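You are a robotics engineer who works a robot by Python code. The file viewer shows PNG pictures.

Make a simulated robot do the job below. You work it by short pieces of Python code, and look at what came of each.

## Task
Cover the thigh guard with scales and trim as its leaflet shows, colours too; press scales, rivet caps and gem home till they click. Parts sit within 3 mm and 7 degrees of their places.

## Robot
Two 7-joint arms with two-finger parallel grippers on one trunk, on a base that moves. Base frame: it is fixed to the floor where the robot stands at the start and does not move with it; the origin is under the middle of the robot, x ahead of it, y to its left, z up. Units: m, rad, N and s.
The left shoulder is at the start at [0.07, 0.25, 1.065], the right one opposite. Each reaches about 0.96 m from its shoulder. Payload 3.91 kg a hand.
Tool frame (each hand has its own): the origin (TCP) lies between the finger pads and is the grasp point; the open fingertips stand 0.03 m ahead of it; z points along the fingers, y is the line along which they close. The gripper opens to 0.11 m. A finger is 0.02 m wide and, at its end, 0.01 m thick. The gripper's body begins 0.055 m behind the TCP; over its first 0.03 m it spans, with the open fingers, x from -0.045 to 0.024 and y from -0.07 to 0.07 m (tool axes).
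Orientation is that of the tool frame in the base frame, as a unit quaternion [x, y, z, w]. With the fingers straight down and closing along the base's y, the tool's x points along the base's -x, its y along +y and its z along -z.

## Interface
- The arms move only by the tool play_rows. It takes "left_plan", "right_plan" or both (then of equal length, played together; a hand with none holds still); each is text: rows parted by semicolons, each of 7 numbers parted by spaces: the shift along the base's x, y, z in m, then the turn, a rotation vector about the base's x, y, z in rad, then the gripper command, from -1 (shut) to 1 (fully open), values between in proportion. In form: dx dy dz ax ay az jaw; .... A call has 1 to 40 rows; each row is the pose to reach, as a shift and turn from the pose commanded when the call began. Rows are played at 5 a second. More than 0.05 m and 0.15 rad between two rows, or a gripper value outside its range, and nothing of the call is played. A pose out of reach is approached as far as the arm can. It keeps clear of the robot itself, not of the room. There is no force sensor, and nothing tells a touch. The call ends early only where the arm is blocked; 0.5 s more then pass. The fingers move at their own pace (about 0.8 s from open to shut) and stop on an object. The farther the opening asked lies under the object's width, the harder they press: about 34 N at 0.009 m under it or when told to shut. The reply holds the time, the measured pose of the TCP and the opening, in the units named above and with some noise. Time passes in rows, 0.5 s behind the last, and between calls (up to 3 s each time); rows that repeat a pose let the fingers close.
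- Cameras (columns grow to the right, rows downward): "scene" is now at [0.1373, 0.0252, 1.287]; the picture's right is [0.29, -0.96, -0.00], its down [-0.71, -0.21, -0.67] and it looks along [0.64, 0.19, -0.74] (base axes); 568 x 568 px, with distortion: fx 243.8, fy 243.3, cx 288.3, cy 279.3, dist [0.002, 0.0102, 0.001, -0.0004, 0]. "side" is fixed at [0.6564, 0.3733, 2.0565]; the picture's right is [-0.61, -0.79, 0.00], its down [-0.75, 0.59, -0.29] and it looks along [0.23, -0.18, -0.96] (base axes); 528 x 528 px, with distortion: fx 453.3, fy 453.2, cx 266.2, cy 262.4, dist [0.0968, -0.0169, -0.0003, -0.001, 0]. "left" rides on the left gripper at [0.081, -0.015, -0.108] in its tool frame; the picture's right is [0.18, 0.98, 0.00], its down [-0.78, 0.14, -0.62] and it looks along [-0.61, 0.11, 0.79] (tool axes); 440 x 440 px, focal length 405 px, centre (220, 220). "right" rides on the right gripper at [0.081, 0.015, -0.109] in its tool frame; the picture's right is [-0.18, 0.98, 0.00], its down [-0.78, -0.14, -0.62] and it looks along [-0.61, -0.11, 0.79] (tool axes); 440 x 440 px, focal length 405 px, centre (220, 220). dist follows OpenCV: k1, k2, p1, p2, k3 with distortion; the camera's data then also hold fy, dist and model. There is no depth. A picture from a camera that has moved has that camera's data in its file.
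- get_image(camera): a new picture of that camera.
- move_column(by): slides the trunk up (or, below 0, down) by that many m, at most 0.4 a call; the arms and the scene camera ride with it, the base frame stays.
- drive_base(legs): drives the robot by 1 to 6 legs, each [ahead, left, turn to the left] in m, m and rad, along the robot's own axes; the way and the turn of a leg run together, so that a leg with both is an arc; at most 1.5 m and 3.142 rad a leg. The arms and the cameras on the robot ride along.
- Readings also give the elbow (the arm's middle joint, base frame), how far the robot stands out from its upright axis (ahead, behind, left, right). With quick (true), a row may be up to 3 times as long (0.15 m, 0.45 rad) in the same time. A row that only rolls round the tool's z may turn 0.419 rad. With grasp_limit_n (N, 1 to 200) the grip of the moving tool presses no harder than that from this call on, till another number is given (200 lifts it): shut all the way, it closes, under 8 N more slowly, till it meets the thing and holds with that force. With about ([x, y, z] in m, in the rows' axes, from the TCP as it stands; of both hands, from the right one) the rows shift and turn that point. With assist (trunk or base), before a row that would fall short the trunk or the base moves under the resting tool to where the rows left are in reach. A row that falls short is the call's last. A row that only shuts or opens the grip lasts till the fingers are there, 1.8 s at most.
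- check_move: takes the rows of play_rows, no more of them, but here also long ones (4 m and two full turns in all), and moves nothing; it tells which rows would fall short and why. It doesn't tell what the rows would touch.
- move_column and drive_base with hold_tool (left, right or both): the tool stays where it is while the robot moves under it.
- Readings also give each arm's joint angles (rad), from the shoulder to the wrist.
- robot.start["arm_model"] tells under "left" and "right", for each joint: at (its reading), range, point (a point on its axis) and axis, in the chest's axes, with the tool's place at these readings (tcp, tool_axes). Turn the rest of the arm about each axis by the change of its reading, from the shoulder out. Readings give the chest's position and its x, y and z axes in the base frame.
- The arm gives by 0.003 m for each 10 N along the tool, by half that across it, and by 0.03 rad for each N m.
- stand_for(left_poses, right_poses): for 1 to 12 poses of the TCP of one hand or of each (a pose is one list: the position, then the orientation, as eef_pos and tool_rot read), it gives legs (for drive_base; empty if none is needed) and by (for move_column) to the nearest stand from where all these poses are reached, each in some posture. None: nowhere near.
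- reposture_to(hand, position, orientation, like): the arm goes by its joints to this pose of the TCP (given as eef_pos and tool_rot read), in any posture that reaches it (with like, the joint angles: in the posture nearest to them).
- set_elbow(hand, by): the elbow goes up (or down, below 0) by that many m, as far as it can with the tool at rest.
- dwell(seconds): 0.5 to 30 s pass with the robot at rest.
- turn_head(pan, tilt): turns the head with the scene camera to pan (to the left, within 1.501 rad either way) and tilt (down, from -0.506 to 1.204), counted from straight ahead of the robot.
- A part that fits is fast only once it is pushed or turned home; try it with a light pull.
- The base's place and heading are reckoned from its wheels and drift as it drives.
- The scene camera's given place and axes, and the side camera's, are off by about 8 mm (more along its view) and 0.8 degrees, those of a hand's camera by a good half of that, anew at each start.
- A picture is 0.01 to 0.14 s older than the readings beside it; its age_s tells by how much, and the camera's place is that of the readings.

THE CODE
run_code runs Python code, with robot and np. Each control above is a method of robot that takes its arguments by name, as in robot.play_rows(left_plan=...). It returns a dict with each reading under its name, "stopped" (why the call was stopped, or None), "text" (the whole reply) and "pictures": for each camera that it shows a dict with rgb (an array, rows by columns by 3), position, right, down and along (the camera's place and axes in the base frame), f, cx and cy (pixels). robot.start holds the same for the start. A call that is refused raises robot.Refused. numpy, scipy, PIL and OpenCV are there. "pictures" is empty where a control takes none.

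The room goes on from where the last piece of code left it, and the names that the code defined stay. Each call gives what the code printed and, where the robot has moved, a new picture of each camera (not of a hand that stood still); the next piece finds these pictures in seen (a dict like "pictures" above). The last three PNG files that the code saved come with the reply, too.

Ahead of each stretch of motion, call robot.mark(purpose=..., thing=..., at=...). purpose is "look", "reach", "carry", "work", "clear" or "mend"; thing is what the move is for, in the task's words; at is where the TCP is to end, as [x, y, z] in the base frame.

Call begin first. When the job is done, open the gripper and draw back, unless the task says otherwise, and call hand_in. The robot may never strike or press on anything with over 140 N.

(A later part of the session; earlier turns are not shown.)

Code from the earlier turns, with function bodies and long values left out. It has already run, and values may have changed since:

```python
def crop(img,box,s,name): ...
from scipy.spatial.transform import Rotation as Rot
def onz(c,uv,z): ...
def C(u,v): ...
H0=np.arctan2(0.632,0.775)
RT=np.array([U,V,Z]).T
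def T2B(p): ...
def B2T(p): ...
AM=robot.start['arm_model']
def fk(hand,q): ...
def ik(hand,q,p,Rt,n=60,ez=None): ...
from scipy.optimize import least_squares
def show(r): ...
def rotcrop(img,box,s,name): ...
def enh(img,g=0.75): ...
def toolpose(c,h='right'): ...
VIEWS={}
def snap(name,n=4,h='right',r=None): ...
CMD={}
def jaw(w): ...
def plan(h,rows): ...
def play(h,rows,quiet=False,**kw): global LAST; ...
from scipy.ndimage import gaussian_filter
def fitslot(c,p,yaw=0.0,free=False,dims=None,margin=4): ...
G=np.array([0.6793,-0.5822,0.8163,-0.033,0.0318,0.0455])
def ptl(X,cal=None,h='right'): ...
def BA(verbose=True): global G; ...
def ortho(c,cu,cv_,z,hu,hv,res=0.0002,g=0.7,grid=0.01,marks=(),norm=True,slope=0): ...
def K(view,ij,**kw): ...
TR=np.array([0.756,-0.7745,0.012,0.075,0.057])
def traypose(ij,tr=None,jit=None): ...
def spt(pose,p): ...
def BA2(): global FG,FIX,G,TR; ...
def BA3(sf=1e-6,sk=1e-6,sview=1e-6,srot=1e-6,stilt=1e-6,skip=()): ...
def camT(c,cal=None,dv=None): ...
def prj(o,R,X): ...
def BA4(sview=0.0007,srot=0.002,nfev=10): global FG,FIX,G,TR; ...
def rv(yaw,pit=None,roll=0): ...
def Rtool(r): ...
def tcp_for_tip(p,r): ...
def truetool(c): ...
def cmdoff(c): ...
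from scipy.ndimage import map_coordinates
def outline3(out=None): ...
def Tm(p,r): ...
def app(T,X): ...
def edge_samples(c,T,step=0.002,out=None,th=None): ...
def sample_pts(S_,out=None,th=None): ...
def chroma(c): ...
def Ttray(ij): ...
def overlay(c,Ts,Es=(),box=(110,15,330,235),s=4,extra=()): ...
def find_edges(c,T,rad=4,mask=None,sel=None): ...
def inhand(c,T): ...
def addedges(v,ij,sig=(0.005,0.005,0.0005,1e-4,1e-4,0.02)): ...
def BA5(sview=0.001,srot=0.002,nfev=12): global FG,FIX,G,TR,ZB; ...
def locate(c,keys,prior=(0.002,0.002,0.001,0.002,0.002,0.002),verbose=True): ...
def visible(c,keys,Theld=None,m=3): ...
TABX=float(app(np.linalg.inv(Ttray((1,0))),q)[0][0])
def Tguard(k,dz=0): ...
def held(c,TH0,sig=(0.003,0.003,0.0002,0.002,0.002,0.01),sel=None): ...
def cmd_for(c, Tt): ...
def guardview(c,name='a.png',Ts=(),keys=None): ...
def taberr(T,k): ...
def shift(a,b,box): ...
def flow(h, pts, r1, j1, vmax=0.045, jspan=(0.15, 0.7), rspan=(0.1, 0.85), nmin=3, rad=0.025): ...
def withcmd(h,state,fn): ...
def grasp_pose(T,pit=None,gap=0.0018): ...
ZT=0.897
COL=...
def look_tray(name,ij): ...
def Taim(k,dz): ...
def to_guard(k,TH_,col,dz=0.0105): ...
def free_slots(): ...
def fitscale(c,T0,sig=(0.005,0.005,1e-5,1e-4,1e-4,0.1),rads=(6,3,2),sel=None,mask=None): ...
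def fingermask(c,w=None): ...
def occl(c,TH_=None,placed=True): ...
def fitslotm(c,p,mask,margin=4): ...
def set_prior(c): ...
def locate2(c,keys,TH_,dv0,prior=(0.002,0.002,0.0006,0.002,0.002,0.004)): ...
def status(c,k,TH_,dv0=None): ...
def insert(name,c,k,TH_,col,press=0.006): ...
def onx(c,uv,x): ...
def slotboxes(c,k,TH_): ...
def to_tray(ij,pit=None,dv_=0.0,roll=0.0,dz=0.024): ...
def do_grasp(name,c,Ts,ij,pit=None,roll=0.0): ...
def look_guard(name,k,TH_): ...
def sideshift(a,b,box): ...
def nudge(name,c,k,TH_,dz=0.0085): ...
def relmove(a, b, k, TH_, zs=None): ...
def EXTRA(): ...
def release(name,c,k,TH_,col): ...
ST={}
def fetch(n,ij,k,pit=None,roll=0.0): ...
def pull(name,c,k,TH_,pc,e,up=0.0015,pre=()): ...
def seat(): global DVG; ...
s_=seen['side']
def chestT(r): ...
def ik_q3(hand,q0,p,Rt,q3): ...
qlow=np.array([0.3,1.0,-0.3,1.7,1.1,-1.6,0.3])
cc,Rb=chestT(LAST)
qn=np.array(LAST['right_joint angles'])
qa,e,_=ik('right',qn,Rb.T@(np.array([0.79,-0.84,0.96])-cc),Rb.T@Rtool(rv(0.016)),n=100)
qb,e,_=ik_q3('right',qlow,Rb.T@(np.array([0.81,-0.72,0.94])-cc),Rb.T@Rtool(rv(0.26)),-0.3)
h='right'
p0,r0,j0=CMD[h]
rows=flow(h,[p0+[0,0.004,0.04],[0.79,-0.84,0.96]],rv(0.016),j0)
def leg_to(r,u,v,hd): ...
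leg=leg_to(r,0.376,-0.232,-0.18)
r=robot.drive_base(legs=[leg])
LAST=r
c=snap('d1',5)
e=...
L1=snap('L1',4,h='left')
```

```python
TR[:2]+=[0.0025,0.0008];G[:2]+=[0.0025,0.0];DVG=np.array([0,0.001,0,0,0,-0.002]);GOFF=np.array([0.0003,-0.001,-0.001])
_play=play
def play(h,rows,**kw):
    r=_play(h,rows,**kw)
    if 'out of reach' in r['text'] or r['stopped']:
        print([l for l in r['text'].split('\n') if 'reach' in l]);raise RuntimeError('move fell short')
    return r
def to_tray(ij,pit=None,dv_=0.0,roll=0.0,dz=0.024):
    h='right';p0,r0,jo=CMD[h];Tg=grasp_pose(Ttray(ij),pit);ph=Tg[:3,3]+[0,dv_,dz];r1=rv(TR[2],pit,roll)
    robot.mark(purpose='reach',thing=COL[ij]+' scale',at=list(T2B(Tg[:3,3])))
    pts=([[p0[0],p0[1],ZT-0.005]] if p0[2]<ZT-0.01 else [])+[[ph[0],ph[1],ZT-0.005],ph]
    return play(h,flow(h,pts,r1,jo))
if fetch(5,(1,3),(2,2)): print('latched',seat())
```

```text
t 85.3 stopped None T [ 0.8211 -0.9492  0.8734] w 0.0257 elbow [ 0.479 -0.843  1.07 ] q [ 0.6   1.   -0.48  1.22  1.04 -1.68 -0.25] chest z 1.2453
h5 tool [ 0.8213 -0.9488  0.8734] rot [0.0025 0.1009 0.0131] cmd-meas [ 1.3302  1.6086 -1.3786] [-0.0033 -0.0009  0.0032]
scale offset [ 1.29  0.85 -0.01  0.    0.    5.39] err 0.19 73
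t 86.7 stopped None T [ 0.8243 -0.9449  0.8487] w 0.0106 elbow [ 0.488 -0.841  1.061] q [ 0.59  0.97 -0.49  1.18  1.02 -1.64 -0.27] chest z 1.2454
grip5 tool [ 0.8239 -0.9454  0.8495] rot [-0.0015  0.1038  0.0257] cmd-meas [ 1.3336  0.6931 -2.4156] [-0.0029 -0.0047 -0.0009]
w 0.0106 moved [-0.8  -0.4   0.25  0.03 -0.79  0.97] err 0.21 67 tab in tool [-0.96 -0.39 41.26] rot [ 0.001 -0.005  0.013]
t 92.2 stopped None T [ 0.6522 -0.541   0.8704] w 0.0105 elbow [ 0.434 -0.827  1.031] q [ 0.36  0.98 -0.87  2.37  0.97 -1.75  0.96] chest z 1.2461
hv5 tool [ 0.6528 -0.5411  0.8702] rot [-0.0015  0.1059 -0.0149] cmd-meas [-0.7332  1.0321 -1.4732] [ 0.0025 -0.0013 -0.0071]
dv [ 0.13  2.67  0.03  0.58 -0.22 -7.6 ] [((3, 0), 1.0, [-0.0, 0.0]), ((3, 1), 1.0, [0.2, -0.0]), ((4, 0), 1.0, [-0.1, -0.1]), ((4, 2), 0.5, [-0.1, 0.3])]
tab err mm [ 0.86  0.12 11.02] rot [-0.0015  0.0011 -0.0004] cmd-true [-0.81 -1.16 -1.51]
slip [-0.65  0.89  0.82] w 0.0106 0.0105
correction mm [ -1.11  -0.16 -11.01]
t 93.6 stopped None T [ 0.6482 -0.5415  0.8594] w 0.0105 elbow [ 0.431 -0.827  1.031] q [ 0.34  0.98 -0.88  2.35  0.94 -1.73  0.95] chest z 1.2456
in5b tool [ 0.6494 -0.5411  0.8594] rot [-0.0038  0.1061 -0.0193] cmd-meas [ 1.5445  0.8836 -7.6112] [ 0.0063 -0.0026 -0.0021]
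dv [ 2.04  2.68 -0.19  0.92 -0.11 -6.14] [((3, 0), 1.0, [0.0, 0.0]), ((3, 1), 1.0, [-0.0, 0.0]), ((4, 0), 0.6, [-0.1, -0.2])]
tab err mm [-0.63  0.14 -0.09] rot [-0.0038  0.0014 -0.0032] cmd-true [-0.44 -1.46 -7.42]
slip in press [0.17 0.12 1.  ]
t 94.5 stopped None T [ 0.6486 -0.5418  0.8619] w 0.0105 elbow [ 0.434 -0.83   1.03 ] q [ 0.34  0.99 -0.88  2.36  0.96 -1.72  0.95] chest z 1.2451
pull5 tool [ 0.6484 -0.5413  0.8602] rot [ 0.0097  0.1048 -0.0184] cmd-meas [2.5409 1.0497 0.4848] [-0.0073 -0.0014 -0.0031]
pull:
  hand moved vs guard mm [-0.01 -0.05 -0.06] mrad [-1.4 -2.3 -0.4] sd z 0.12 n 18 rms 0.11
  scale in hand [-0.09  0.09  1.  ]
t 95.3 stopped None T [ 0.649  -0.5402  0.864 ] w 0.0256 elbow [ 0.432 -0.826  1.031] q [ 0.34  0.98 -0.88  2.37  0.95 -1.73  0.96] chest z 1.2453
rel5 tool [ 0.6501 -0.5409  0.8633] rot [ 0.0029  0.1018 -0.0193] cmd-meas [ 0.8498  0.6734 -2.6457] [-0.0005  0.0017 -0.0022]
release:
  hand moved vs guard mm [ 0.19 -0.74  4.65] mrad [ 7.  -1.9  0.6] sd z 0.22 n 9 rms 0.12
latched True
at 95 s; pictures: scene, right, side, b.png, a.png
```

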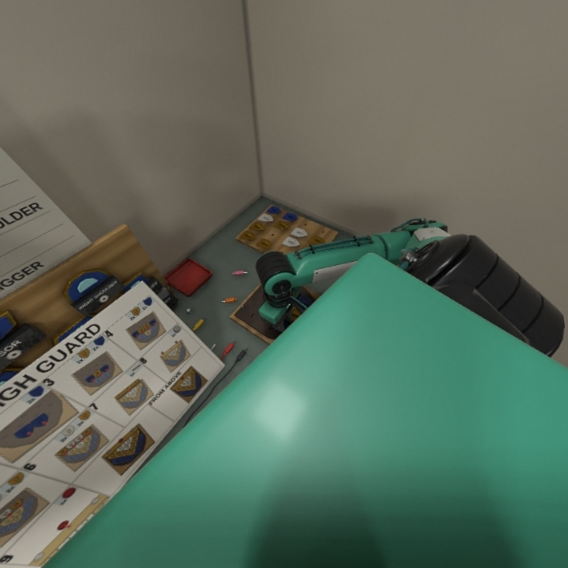

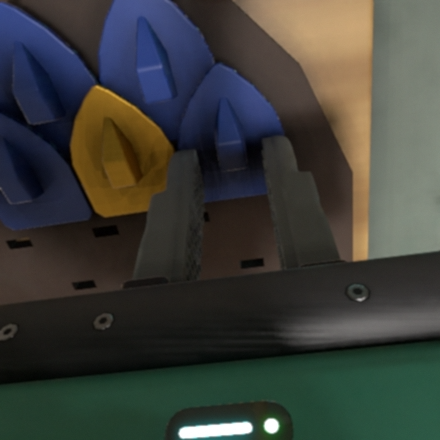

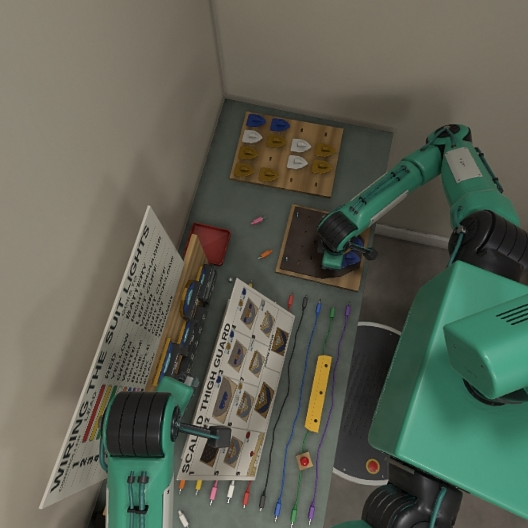

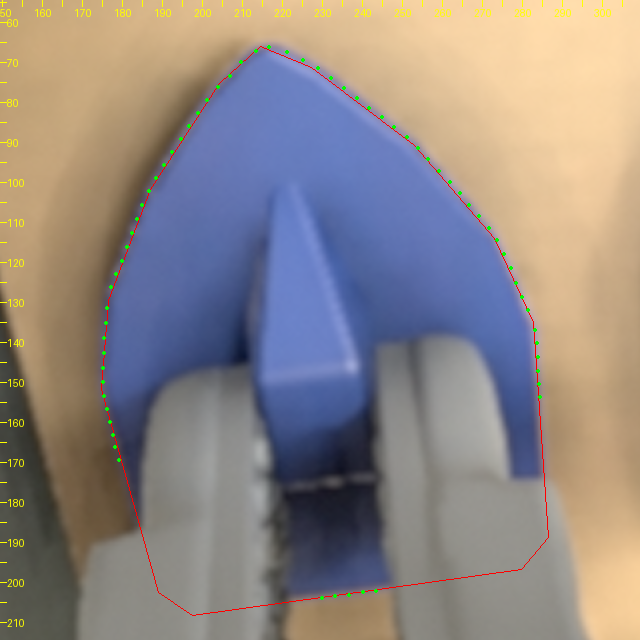

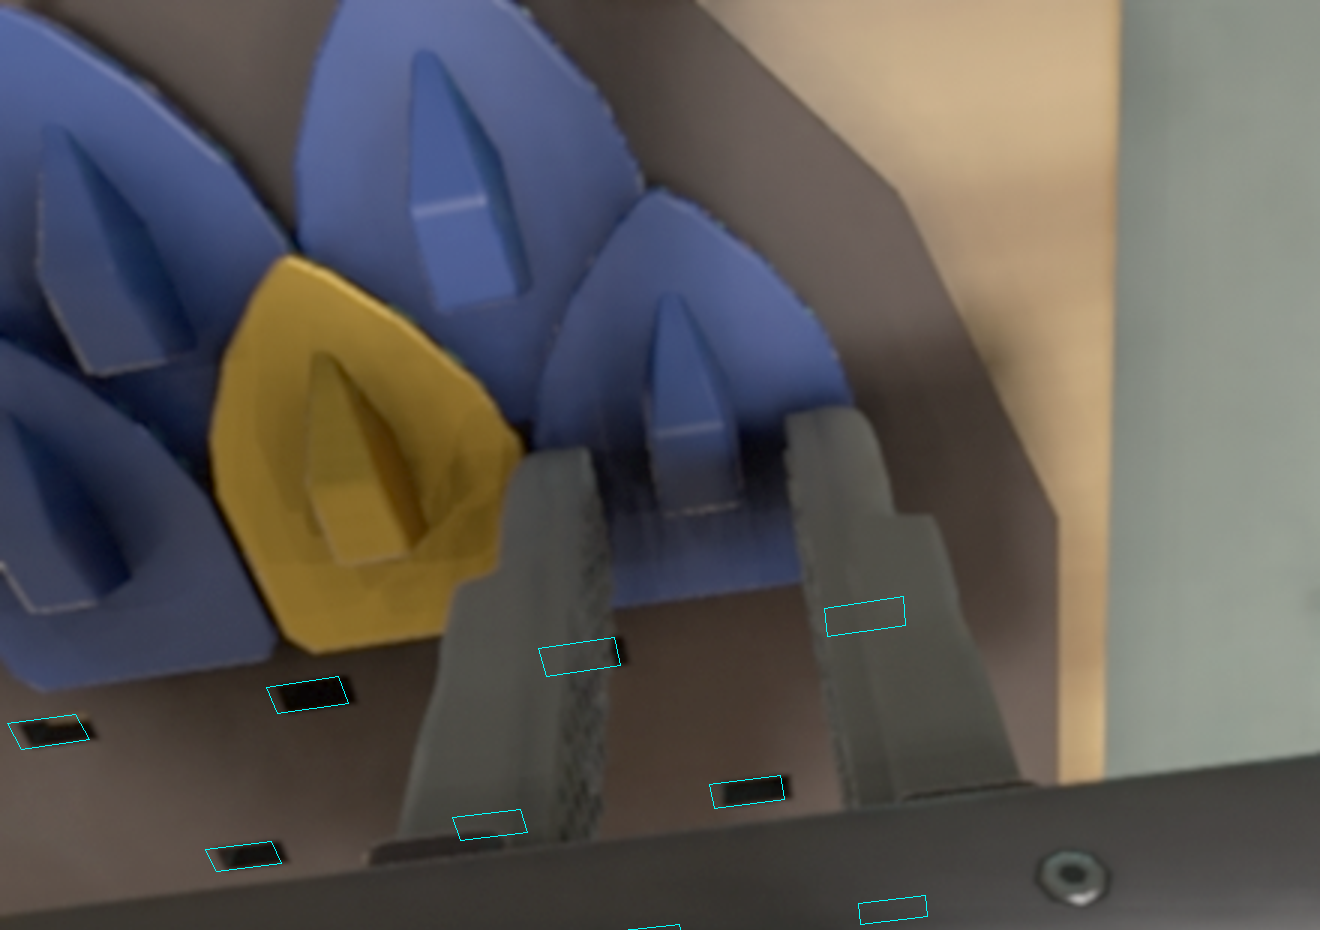

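```python
pull.__defaults__=(0.0008,())
DVG=np.array([0.001,0.0025,0,0,0,-0.006]);GOFF=np.array([-0.0005,-0.0015,-0.001])
if fetch(6,(2,3),(3,0),roll=-0.012): print('latched',seat())
```

```text
t 100.3 stopped None T [ 0.897  -0.9471  0.8729] w 0.0256 elbow [ 0.562 -0.824  1.092] q [ 0.9   0.87 -0.75  0.94  1.04 -1.62 -0.3 ] chest z 1.2464
h6 tool [ 0.8975 -0.9464  0.8728] rot [-0.0081  0.0998  0.014 ] cmd-meas [ 1.6895  0.4391 -0.7395] [-0.0047  0.0001  0.0029]
scale offset [ 0.33  1.79 -0.01  0.    0.    6.39] err 0.13 73
t 101.8 stopped None T [ 0.8991 -0.9438  0.8503] w 0.0106 elbow [ 0.564 -0.817  1.083] q [ 0.88  0.85 -0.76  0.91  1.03 -1.58 -0.31] chest z 1.2464
grip6 tool [ 0.8994 -0.9426  0.8502] rot [-0.0134  0.097   0.0218] cmd-meas [ 1.7761 -0.7538 -3.1253] [-0.0044  0.0029  0.0032]
w 0.0106 moved [ 0.28 -0.43  0.35 -0.06 -0.26  5.63] err 0.25 66 tab in tool [-1.9  -0.36 41.77] rot [-0.004  0.002  0.003]
t 105.8 stopped None T [ 0.6758 -0.6558  0.8711] w 0.0106 elbow [ 0.394 -0.868  1.109] q [ 0.32  1.23 -0.74  2.22  1.13 -1.54  0.7 ] chest z 1.2464
hv6 tool [ 0.6758 -0.6565  0.8714] rot [-0.0009  0.0998 -0.0321] cmd-meas [ 3.4441 -0.0245 -2.0323] [-0.0039 -0.0023  0.0008]
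dv [  2.57   1.68  -0.42   0.21   1.72 -10.26] [((3, 1), 1.0, [-0.0, 0.1]), ((3, 2), 0.4, [0.4, 0.1]), ((4, 1), 1.0, [0.1, 0.0]), ((5, 0), 0.4, [-0.1, -0.2]), ((5, 1), 1.0, [-0.1, -0.2]), ((5, 2), 0.9, [-0.1, -0.2])]
tab err mm [-2.08 -0.36 10.99] rot [ 0.004   0.004  -0.0113] cmd-true [ 1.21 -0.98 -1.49]
slip [-0.45  0.52  0.88] w 0.0106 0.0106
correction mm [  1.71   0.52 -10.99]
t 107.1 stopped None T [ 0.6778 -0.6558  0.8589] w 0.0106 elbow [ 0.395 -0.867  1.102] q [ 0.31  1.21 -0.76  2.19  1.1  -1.53  0.68] chest z 1.2459
in6b tool [ 0.678  -0.6559  0.8604] rot [-0.0059  0.0968 -0.0237] cmd-meas [ 2.9354 -0.0982 -7.9805] [-0.0035 -0.0033  0.0035]
dv [ 2.43  1.56 -0.76  0.05  2.63 -9.69] [((3, 1), 1.0, [-0.0, 0.1]), ((4, 1), 1.0, [0.0, 0.0]), ((5, 1), 0.7, [-0.2, -0.4]), ((5, 2), 0.4, [0.0, -0.1])]
tab err mm [-0.02 -0.05 -0.45] rot [-0.0007  0.0019 -0.0021] cmd-true [ 0.95 -0.96 -7.03]
slip in press [-0.11  0.07  1.  ]
t 108.0 stopped None T [ 0.6797 -0.6555  0.862 ] w 0.0106 elbow [ 0.395 -0.864  1.102] q [ 0.32  1.21 -0.76  2.2   1.09 -1.54  0.69] chest z 1.2454
pull6 tool [ 0.6792 -0.6567  0.8626] rot [-0.012   0.0964 -0.0233] cmd-meas [ 1.7218  0.6916 -2.365 ] [ 0.0026 -0.0029  0.0031]
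pull:
  hand moved vs guard mm [ 0.09  0.05 -0.17] mrad [ 3.8 -1.6 -1.3] sd z 0.11 n 14 rms 0.11
  scale in hand [-0.04  0.01  1.  ]
t 109.4 stopped None T [ 0.6799 -0.6549  0.8624] w 0.0256 elbow [ 0.392 -0.868  1.107] q [ 0.32  1.21 -0.76  2.2   1.1  -1.53  0.69] chest z 1.2455
rel6 tool [ 0.6784 -0.6544  0.861 ] rot [-0.0072  0.0916 -0.0236] cmd-meas [ 2.5945 -1.5146 -0.7477] [-0.0022  0.0019  0.0034]
release:
  hand moved vs guard mm [0.5  1.11 3.04] mrad [-10.4  -4.4   1.8] sd z 0.18 n 7 rms 0.13
latched True
at 109 s; pictures: scene, right, side, b.png, a.png
```

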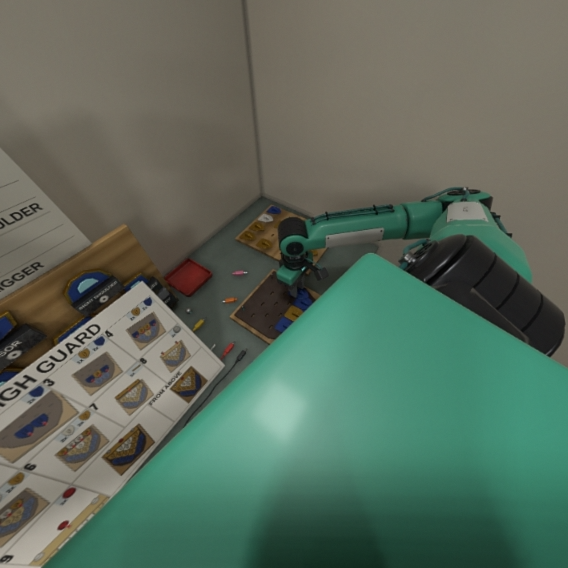

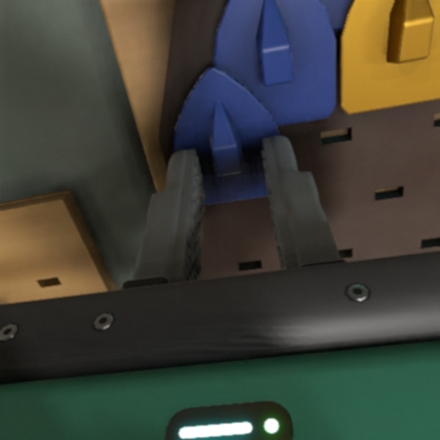

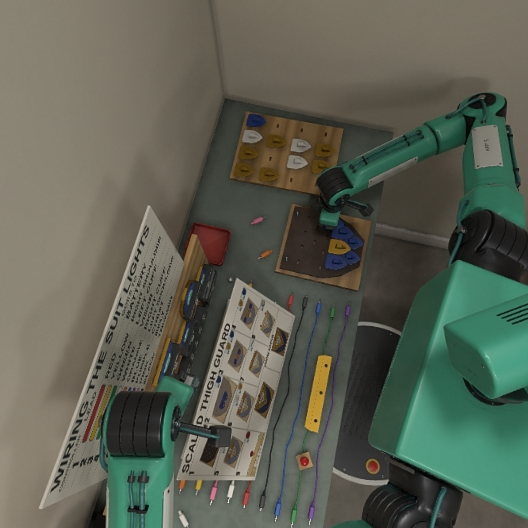

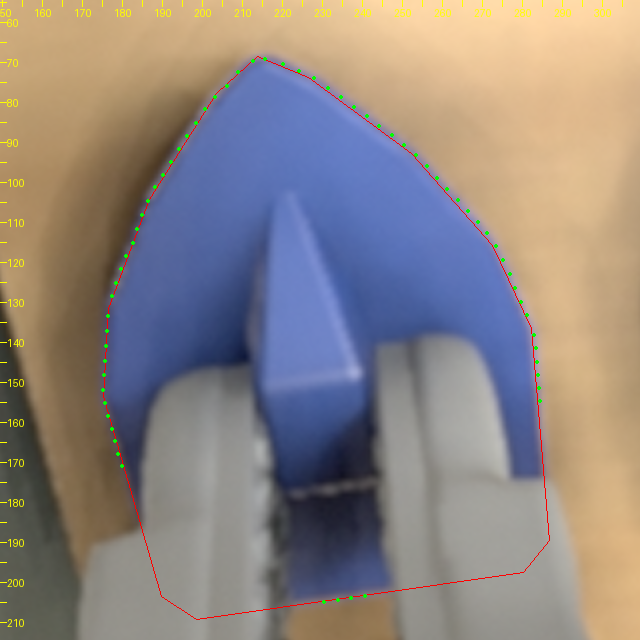

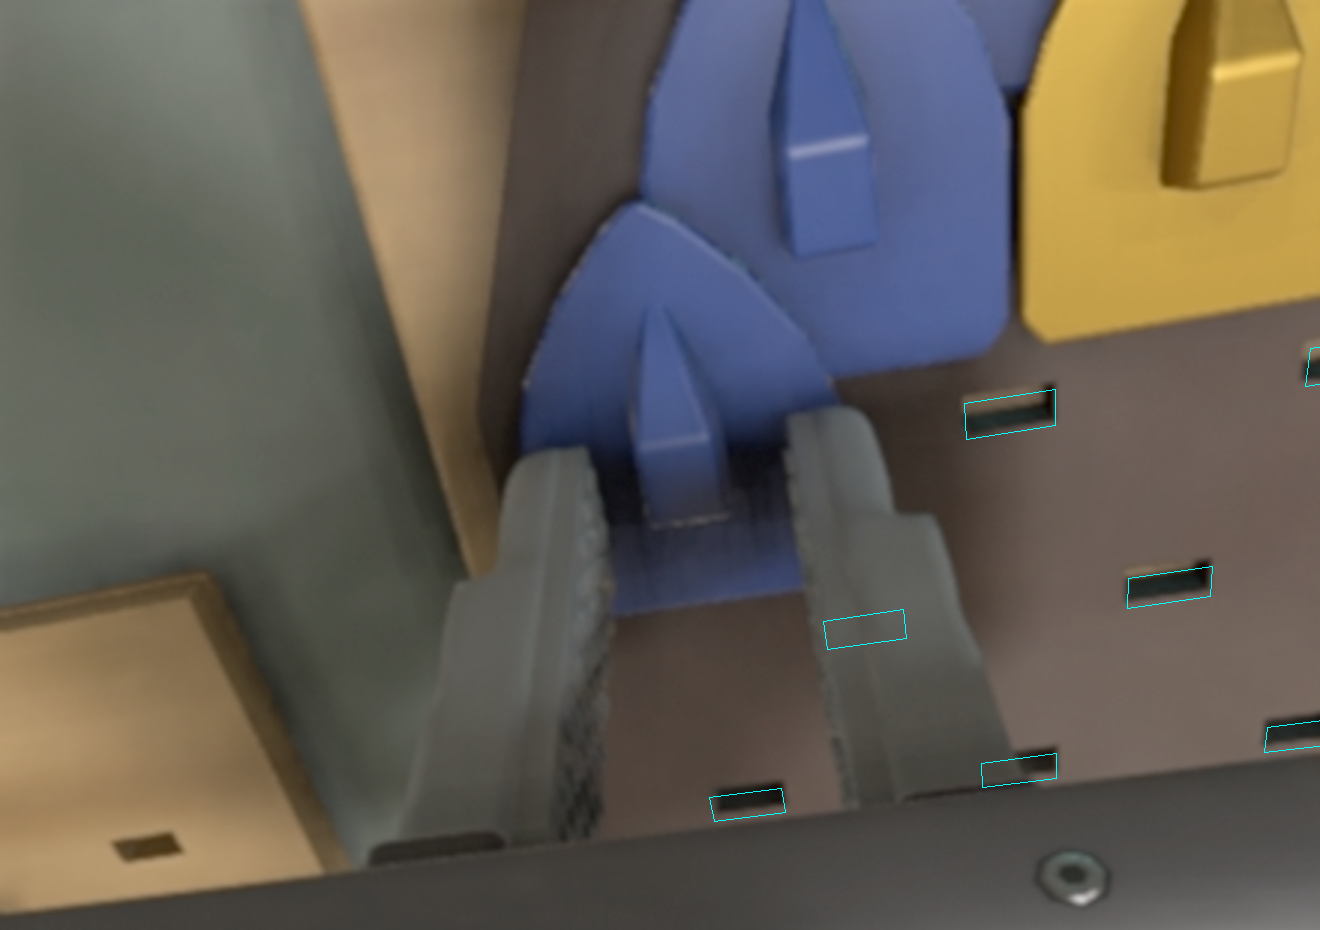

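```python
G[:2]-=[0.0018,0.002];G[3]+=0.008;DVG=np.zeros(6);GOFF=np.array([0.0015,0.0005,-0.001])
pull.__defaults__=(0.0005,())
ok=fetch(7,(0,1),(3,1)) and seat();print('latched',ok)
if ok:
    ok=fetch(8,(0,2),(3,2)) and seat();print('latched',ok)
```

```text
t 111.6 stopped None T [ 0.7414 -0.8319  0.8711] w 0.0256 elbow [ 0.397 -0.876  1.137] q [ 0.41  1.27 -0.67  1.75  1.27 -1.48  0.16] chest z 1.2455
h7 tool [ 0.7417 -0.8315  0.87  ] rot [0.0016 0.0994 0.0159] cmd-meas [ 2.5321 -0.4095  2.0654] [-0.0024  0.0006  0.0004]
scale offset [  0.01   0.84  -0.03   0.     0.   -14.09] err 0.39 71
t 113.0 stopped None T [ 0.7443 -0.8316  0.8494] w 0.0106 elbow [ 0.402 -0.871  1.124] q [ 0.4   1.24 -0.68  1.71  1.24 -1.46  0.16] chest z 1.2455
grip7 tool [ 0.7444 -0.8325  0.8498] rot [0.0019 0.0972 0.0084] cmd-meas [ 2.3547  0.9789 -2.8097] [-0.0048  0.0035  0.0022]
w 0.0106 moved [  0.71  -0.44   0.15  -0.27 -13.36  -8.69] err 0.21 66 tab in tool [-2.16 -0.48 41.57] rot [ 0.004 -0.011  0.017]
t 115.9 stopped None T [ 0.6802 -0.6094  0.872 ] w 0.0106 elbow [ 0.42  -0.853  1.076] q [ 0.38  1.11 -0.8   2.25  1.09 -1.64  0.77] chest z 1.2469
hv7 tool [ 0.6788 -0.6102  0.8716] rot [ 0.0058  0.1118 -0.0077] cmd-meas [ 2.232  -0.3644 -2.384 ] [-0.0027 -0.0014 -0.0025]
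dv [ 0.98 -0.54  0.08  0.57  0.51 -3.26] [((3, 2), 1.0, [-0.0, 0.0]), ((3, 3), 0.5, [0.4, 0.1]), ((4, 2), 1.0, [0.0, 0.1]), ((5, 1), 0.5, [0.1, -0.1]), ((5, 2), 1.0, [-0.1, -0.0]), ((5, 3), 1.0, [0.0, -0.0])]
tab err mm [-0.13  0.3  11.93] rot [ 0.0033  0.0019 -0.0009] cmd-true [ 1.34  0.34 -2.42]
slip [-0.37  0.64  0.87] w 0.0106 0.0106
correction mm [ -0.16  -0.16 -11.92]
t 117.2 stopped None T [ 0.6786 -0.6119  0.8586] w 0.0106 elbow [ 0.415 -0.852  1.07 ] q [ 0.36  1.1  -0.81  2.23  1.06 -1.62  0.76] chest z 1.2449
in7b tool [ 0.6788 -0.61    0.8588] rot [ 0.0018  0.113  -0.0082] cmd-meas [ 2.0668 -0.6594 -7.4857] [-0.002  -0.0043 -0.0013]
dv [ 1.18 -0.86 -0.1   0.3   0.83 -3.15] [((3, 2), 1.0, [0.0, 0.0]), ((4, 2), 1.0, [-0.0, -0.0])]
tab err mm [-0.03 -0.09 -1.09] rot [-0.001   0.0033 -0.001 ] cmd-true [ 1.02  0.39 -7.32]
slip in press [0.02 0.13 0.99]
t 118.1 stopped None T [ 0.6806 -0.6107  0.8598] w 0.0106 elbow [ 0.418 -0.852  1.069] q [ 0.36  1.11 -0.81  2.23  1.06 -1.62  0.77] chest z 1.2461
pull7 tool [ 0.6798 -0.6118  0.8598] rot [ 0.0015  0.1134 -0.0114] cmd-meas [ 1.0699  1.1155 -0.7445] [-0.0018 -0.0047  0.0019]
pull:
  hand moved vs guard mm [-0.02 -0.03  0.04] mrad [2.1 1.8 0.5] sd z 0.03 n 25 rms 0.13
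  scale in hand [-0.03  0.06  1.  ]
t 118.8 stopped None T [ 0.6803 -0.6117  0.8617] w 0.026 elbow [ 0.417 -0.85   1.071] q [ 0.36  1.1  -0.81  2.24  1.06 -1.63  0.77] chest z 1.2462
rel7 tool [ 0.6802 -0.6114  0.862 ] rot [ 0.0001  0.1129 -0.0094] cmd-meas [ 0.6652  0.7427 -2.8916] [-0.0004 -0.0043 -0.0001]
release:
  hand moved vs guard mm [0.45 0.48 2.63] mrad [-2.3  0.6 -0.7] sd z 0.05 n 18 rms 0.33
latched True
t 121.9 stopped None T [ 0.7439 -0.8903  0.8735] w 0.026 elbow [ 0.397 -0.878  1.14 ] q [ 0.44  1.28 -0.66  1.6   1.3  -1.48  0.01] chest z 1.2462
h8 tool [ 0.7446 -0.8906  0.8734] rot [-0.      0.1025  0.0164] cmd-meas [ 0.3966  0.3511 -1.3378] [-0.0008 -0.0025 -0.0002]
scale offset [ 0.43  0.15 -0.03  0.    0.   -7.52] err 0.34 76
t 123.3 stopped None T [ 0.7445 -0.8905  0.8492] w 0.0107 elbow [ 0.404 -0.873  1.129] q [ 0.42  1.25 -0.67  1.57  1.28 -1.45  0.01] chest z 1.2462
grip8 tool [ 0.7457 -0.8905  0.848 ] rot [-0.0003  0.1036  0.0054] cmd-meas [ 0.1297  0.7551 -1.0202] [-0.001  -0.0061  0.0032]
w 0.0107 moved [ 1.25 -0.29 -0.38 -0.07 11.02 -7.7 ] err 0.31 64 tab in tool [-2.6  -0.3  40.35] rot [0.001 0.007 0.014]
t 127.1 stopped None T [ 0.6777 -0.564   0.8686] w 0.0107 elbow [ 0.443 -0.836  1.042] q [ 0.4   1.01 -0.86  2.3   1.01 -1.71  0.89] chest z 1.2428
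hv8 tool [ 0.6784 -0.564   0.8688] rot [-0.      0.0923 -0.012 ] cmd-meas [ 2.1184 -0.4161 -0.6912] [ 0.0007  0.0003 -0.0007]
dv [ 0.58 -0.13 -0.31  0.93  0.98 -2.42] [((3, 3), 1.0, [0.0, 0.1]), ((4, 0), 1.0, [-0.3, -0.1]), ((5, 0), 1.0, [0.2, 0.1]), ((5, 2), 0.6, [0.1, -0.1]), ((5, 3), 1.0, [-0.0, -0.0])]
tab err mm [-0.43  0.73  9.8 ] rot [ 0.0003  0.0007 -0.0017] cmd-true [ 1.69 -0.22 -0.3 ]
slip [0.98 2.34 0.67] w 0.0107 0.0107
latched False
at 127 s; pictures: scene, right, side, b.png, a.png
```

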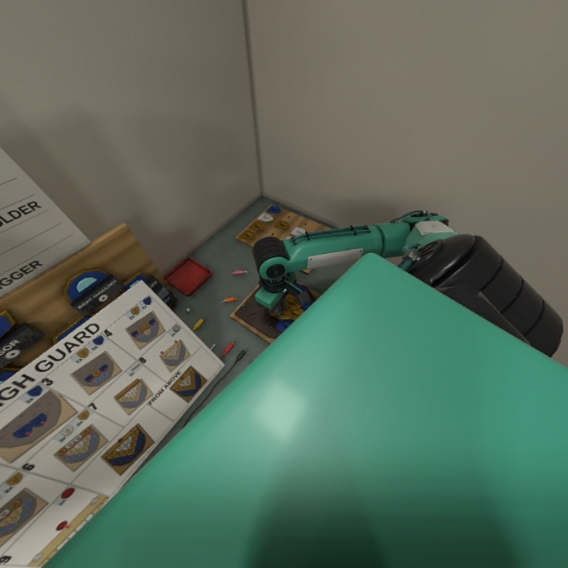

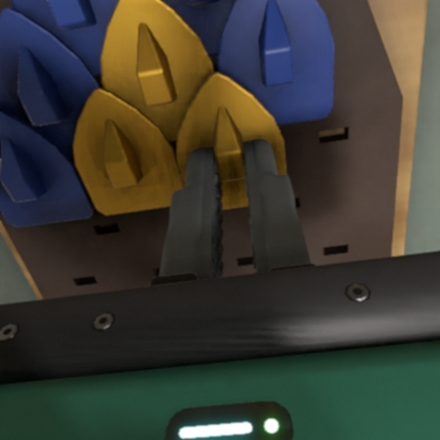

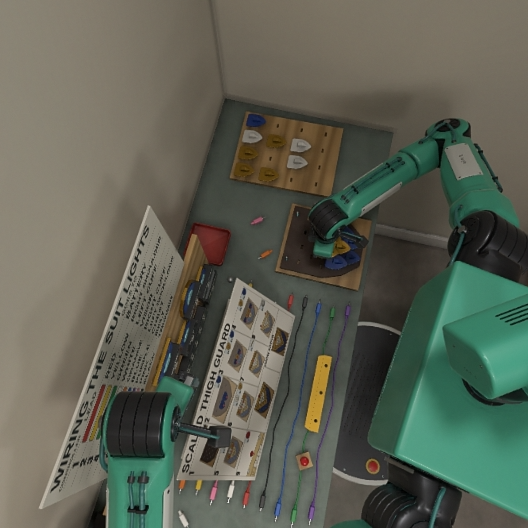

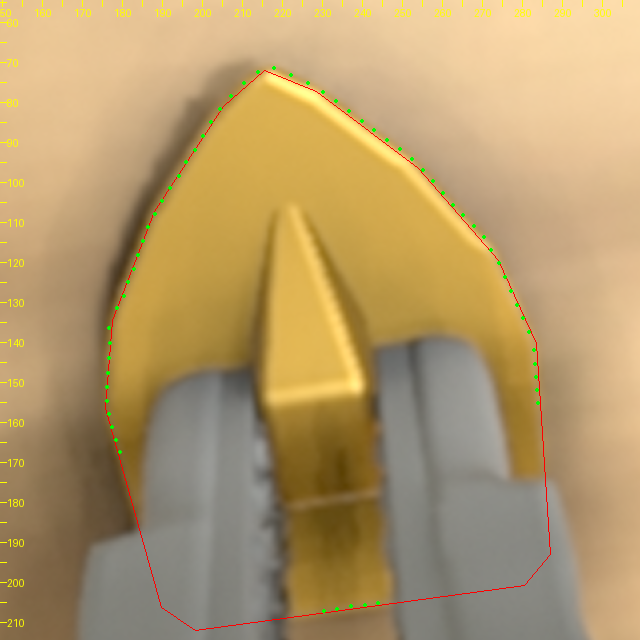

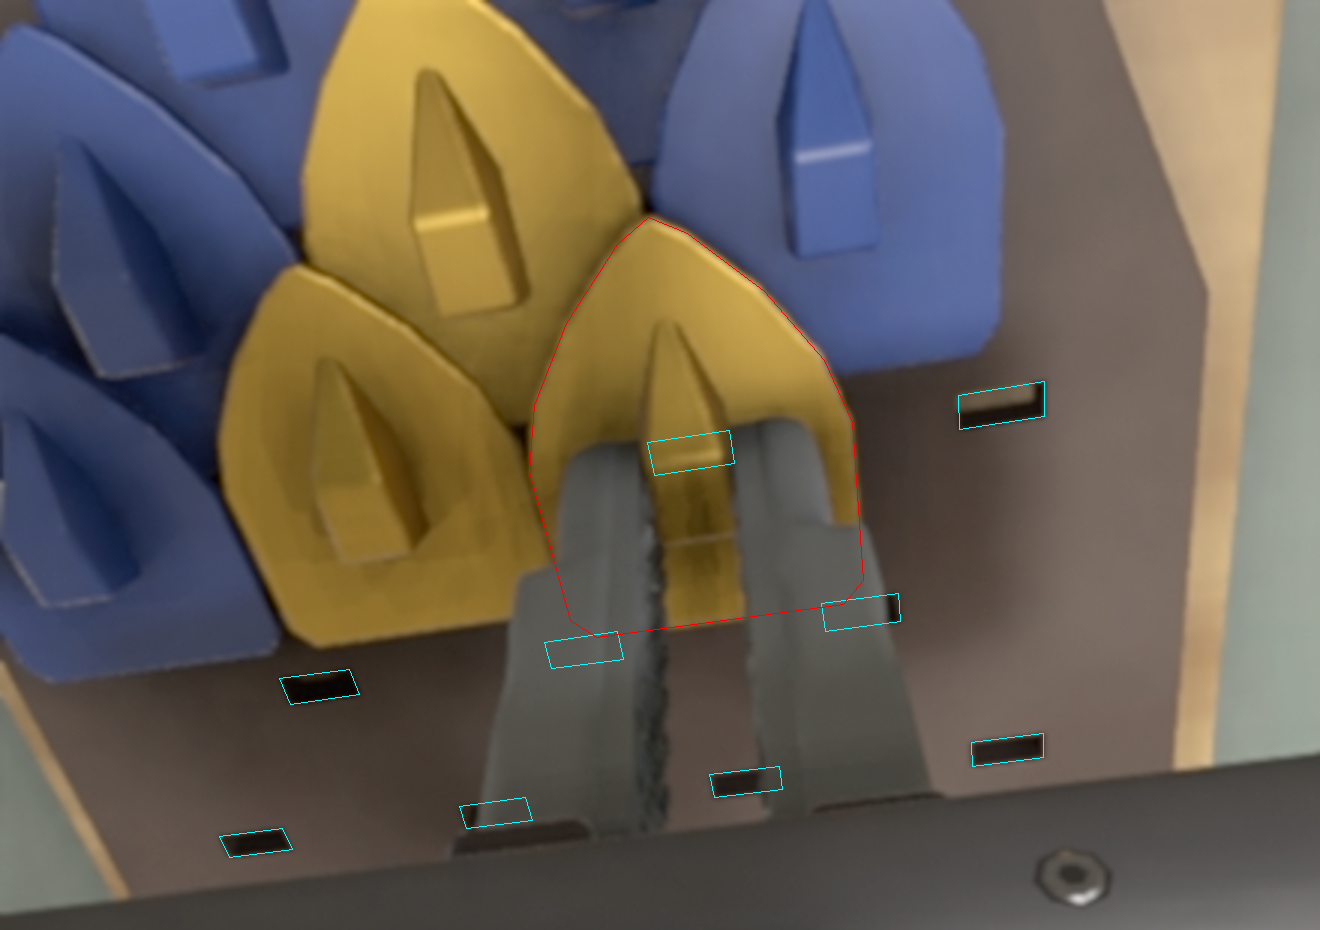

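```python
def ridge(c):
    # rows of the rib's rear edge line and of the blunt edge, between the fingers
    I=c['rgbf'];xs=np.arange(226,241);ys=np.arange(160,222,0.25)
    pr=np.stack([map_coordinates(I[...,ch],[ys[:,None]-0.14*(xs[None]-233),np.broadcast_to(xs,(len(ys),len(xs)))],order=3).mean(1) for ch in range(3)],1)
    L=pr.mean(1);hp=gaussian_filter(L,2)-gaussian_filter(L,10);a=(ys>166)&(ys<187);r1=ys[a][np.abs(hp[a]).argmax()]
    ch=pr/(pr.sum(1,keepdims=True)+10);g=np.linalg.norm(np.gradient(gaussian_filter(ch,(3,0)),axis=0),axis=1)+0.004*np.abs(np.gradient(gaussian_filter(L,3)));b=(ys>195)&(ys<214);r2=ys[b][g[b].argmax()]
    return np.array([r1,r2])
for n in (3,4,5,6,7,8):print(n,ridge(VIEWS['grip%d'%n]),ridge(VIEWS['hv%d'%n]))
def fetch(n,ij,k,pit=None,roll=0.0):
    to_tray(ij,pit,roll=roll);c,Ts=look_tray('h%d'%n,ij)
    g,TH_,T,E=do_grasp('grip%d'%n,c,Ts,ij,pit,roll)
    to_guard(k,TH_,COL[ij]);c,T,e=look_guard('hv%d'%n,k,TH_);s=ridge(c)-ridge(g);print('slip',s,'w',g['w'],c['w'])
    ST.update(n=n,ij=ij,k=k,TH=TH_,c=c,e=e,g=g,slip=s)
    return np.abs(s).min()<0.9 and abs(g['w']-c['w'])<0.00035
s=ridge(VIEWS['hv8'])-ridge(VIEWS['grip8'])
if np.abs(s).min()<0.9: print('latched',seat())
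```

```text
3 [176.   204.75] [171.5 202. ]
4 [178.25 207.25] [178.25 208.  ]
5 [174.75 202.5 ] [175.  204.5]
6 [176.5 203.5] [176.75 205.25]
7 [177.  206.5] [177.25 207.25]
8 [179.25 207.5 ] [179.25 208.25]
correction mm [ 0.19 -0.72 -9.8 ]
t 128.4 stopped None T [ 0.6783 -0.565   0.8596] w 0.0107 elbow [ 0.44  -0.832  1.037] q [ 0.4   1.   -0.87  2.28  1.   -1.7   0.87] chest z 1.2435
in8b tool [ 0.6777 -0.5652  0.8595] rot [-0.0012  0.0972 -0.0088] cmd-meas [ 3.0487 -0.0262 -7.2583] [ 0.0015 -0.0054 -0.0023]
dv [ 1.5   0.39 -0.34  1.6   1.03 -4.62] [((3, 3), 1.0, [0.0, 0.0]), ((4, 0), 1.0, [-0.1, -0.1]), ((5, 0), 0.4, [0.3, 0.1])]
tab err mm [-0.48  0.04  0.53] rot [-0.0002  0.0057 -0.0006] cmd-true [ 1.72 -0.27 -6.82]
slip in press [0.11 0.12 0.99]
t 129.1 stopped None T [ 0.6783 -0.565   0.8597] w 0.0107 elbow [ 0.44  -0.832  1.037] q [ 0.4   1.   -0.87  2.28  1.   -1.7   0.88] chest z 1.2427
pull8 tool [ 0.678  -0.5653  0.86  ] rot [ 0.0003  0.1001 -0.011 ] cmd-meas [ 2.7514  0.1141 -0.4121] [-0.     -0.0082 -0.    ]
pull:
  hand moved vs guard mm [ 0.03 -0.03  0.01] mrad [ 2.4  2.2 -1.1] sd z 0.04 n 28 rms 0.17
  scale in hand [0.06 0.07 1.  ]
t 129.9 stopped None T [ 0.6788 -0.5654  0.8619] w 0.0254 elbow [ 0.441 -0.835  1.042] q [ 0.39  1.01 -0.86  2.28  1.   -1.69  0.87] chest z 1.243
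rel8 tool [ 0.6795 -0.5659  0.8598] rot [ 0.0054  0.0928 -0.0099] cmd-meas [ 1.2682  0.7493 -0.1843] [-0.005  -0.0009 -0.0012]
release:
  hand moved vs guard mm [ 0.9  -0.35  1.6 ] mrad [ 4.9 -6.8  0.3] sd z 0.04 n 26 rms 0.25
latched True
at 130 s; pictures: scene, right, side, a.png
```

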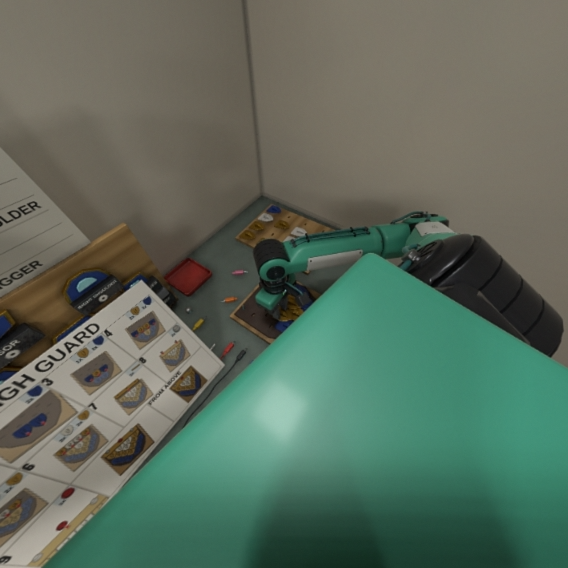

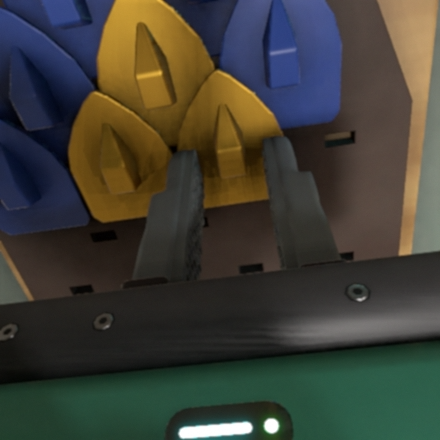

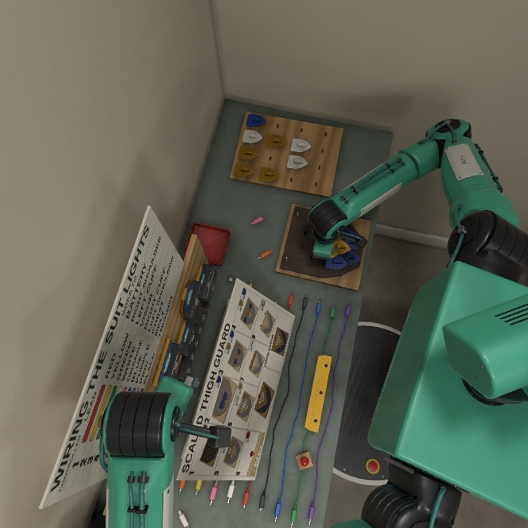

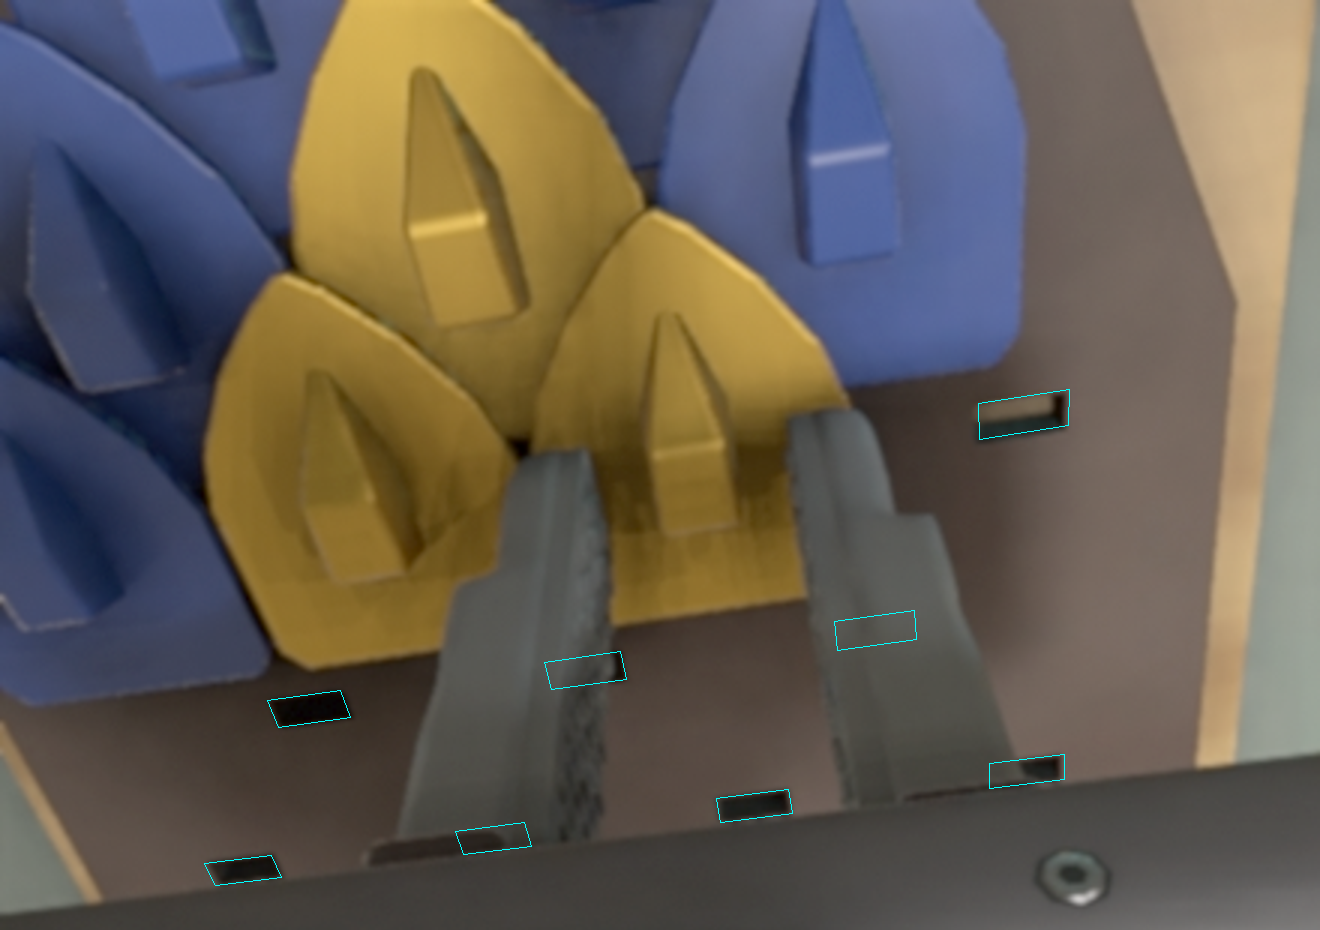

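```python
cc,Rb=chestT(LAST)
for pit in(0.1,0.05,0.0):
    Tg=grasp_pose(Ttray((3,3)),pit);rows=[(Tg[:3,3]+[0,0,0.04],Rot.from_rotvec(rv(0.016,pit,-0.012)),0),(Tg[:3,3]+[0.003,0,-0.002],Rot.from_rotvec(rv(0.016,pit,-0.012)),0)]
    q,e,pts=ik_q3('right',qlow,Rb.T@(Tg[:3,3]-cc),Rb.T@Tg[:3,:3],-0.7)
    print(pit,Tg[:3,3],np.round(q,2),round(e,4),robot.check_move(right_plan=plan('right',rows))['text'])
ok=fetch(9,(3,3),(3,3),pit=0.02,roll=-0.012) and seat();print('latched',ok)
```

```text
0.1 [ 0.9759 -0.9447  0.8481] [ 1.23  0.48 -0.7   0.1   0.78 -1.41 -0.61] 0.0027 right hand would fall short: row 2 (row 2: the arm is stretched; short by 0.008 m and 0.0 rad; the last pose is in reach with the trunk moved by -0.05 m; with assist the robot looks for a place from which the rows are in reach)
0.05 [ 0.9744 -0.9447  0.8482] [ 1.13  0.57 -0.7   0.33  0.85 -1.45 -0.54] 0.0 every row is in reach
0.0 [ 0.9729 -0.9448  0.8482] [ 1.07  0.62 -0.7   0.47  0.9  -1.45 -0.49] 0.0 every row is in reach
t 134.9 stopped None T [ 0.9703 -0.9443  0.874 ] w 0.0254 elbow [ 0.635 -0.785  1.103] q [ 1.07  0.7  -0.79  0.61  0.99 -1.51 -0.41] chest z 1.2439
h9 tool [ 0.9715 -0.9453  0.8734] rot [-0.0082  0.019   0.0144] cmd-meas [ 1.9986  0.5723 -1.2185] [-0.004   0.0009  0.002 ]
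scale offset [ 0.    1.99 -0.03  0.    0.    5.25] err 0.21 76
t 136.3 stopped None T [ 0.973  -0.9425  0.8498] w 0.0106 elbow [ 0.647 -0.772  1.098] q [ 1.07  0.65 -0.8   0.54  0.97 -1.46 -0.44] chest z 1.2439
grip9 tool [ 0.973  -0.9412  0.8499] rot [-0.0155  0.0233  0.0223] cmd-meas [ 2.4792 -0.6129 -2.7126] [-0.0008 -0.0025  0.0011]
w 0.0106 moved [ -2.59  -0.48   0.06   0.14 -10.16   4.81] err 0.28 65 tab in tool [ 1.22 -0.39 41.79] rot [-0.007  0.066  0.005]
t 142.3 stopped None T [ 0.6808 -0.5177  0.8727] w 0.0105 elbow [ 0.471 -0.816  1.02 ] q [ 0.47  0.91 -0.96  2.35  0.92 -1.75  1.02] chest z 1.2449
hv9 tool [ 0.6813 -0.5167  0.8746] rot [-0.0075  0.034  -0.0198] cmd-meas [ 1.5216 -1.2156 -5.2641] [-0.0015 -0.0003 -0.0011]
dv [ 1.06 -0.49 -0.99  1.79  2.02 -2.69] [((4, 0), 1.0, [-0.1, 0.0]), ((4, 1), 1.0, [0.0, 0.1]), ((5, 0), 1.0, [0.1, -0.1]), ((5, 1), 1.0, [0.0, -0.1]), ((5, 3), 0.6, [-0.4, 0.0])]
tab err mm [ 0.45  1.38 13.59] rot [ 0.0033  0.0023 -0.0016] cmd-true [ 0.73 -0.72 -4.09]
slip [-0.25  1.25] w 0.0106 0.0105
correction mm [ -0.77  -1.22 -13.59]
t 143.7 stopped None T [ 0.6809 -0.5181  0.859 ] w 0.0105 elbow [ 0.471 -0.815  1.013] q [ 0.45  0.91 -0.98  2.32  0.9  -1.73  1.  ] chest z 1.2459
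in9b tool [ 0.6795 -0.518   0.8589] rot [-0.0117  0.0393 -0.0166] cmd-meas [ 2.5858 -1.1093 -9.1073] [-0.0006 -0.008  -0.0029]
dv [ 1.58 -0.39  0.    0.63  0.9  -3.  ] [((4, 0), 1.0, [-0.2, 0.1]), ((4, 1), 1.0, [0.1, -0.0]), ((5, 0), 0.7, [0.1, -0.1]), ((5, 1), 1.0, [0.0, -0.0]), ((5, 3), 0.5, [0.2, 0.2])]
tab err mm [-0.9  -0.27 -1.04] rot [-0.002   0.0065  0.0014] cmd-true [ 1.14 -0.55 -9.03]
slip in press [-0.11  0.7   0.98]
t 144.4 stopped None T [ 0.6811 -0.5181  0.8595] w 0.0105 elbow [ 0.471 -0.815  1.013] q [ 0.45  0.91 -0.98  2.33  0.89 -1.73  1.01] chest z 1.2438
pull9 tool [ 0.6797 -0.5179  0.8593] rot [-0.0097  0.038  -0.0174] cmd-meas [ 2.3531 -1.1954 -0.0491] [-0.0026 -0.0066 -0.0021]
pull:
  hand moved vs guard mm [0.   0.01 0.16] mrad [ 0.5 -0.   0.4] sd z 0.10 n 21 rms 0.16
  scale in hand [-0.08  0.27  1.  ]
t 145.4 stopped None T [ 0.6811 -0.5178  0.8622] w 0.0253 elbow [ 0.47  -0.813  1.018] q [ 0.46  0.91 -0.98  2.33  0.89 -1.74  1.01] chest z 1.2433
rel9 tool [ 0.6808 -0.5183  0.8619] rot [-0.0165  0.034  -0.0166] cmd-meas [ 1.2792 -0.8029 -2.5757] [ 0.0041 -0.0026 -0.0029]
release:
  hand moved vs guard mm [ 0.51 -0.29  2.41] mrad [-4.8 -5.5 -0.8] sd z 0.13 n 19 rms 0.25
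latched True
at 145 s; pictures: scene, right, side, b.png, a.png
```

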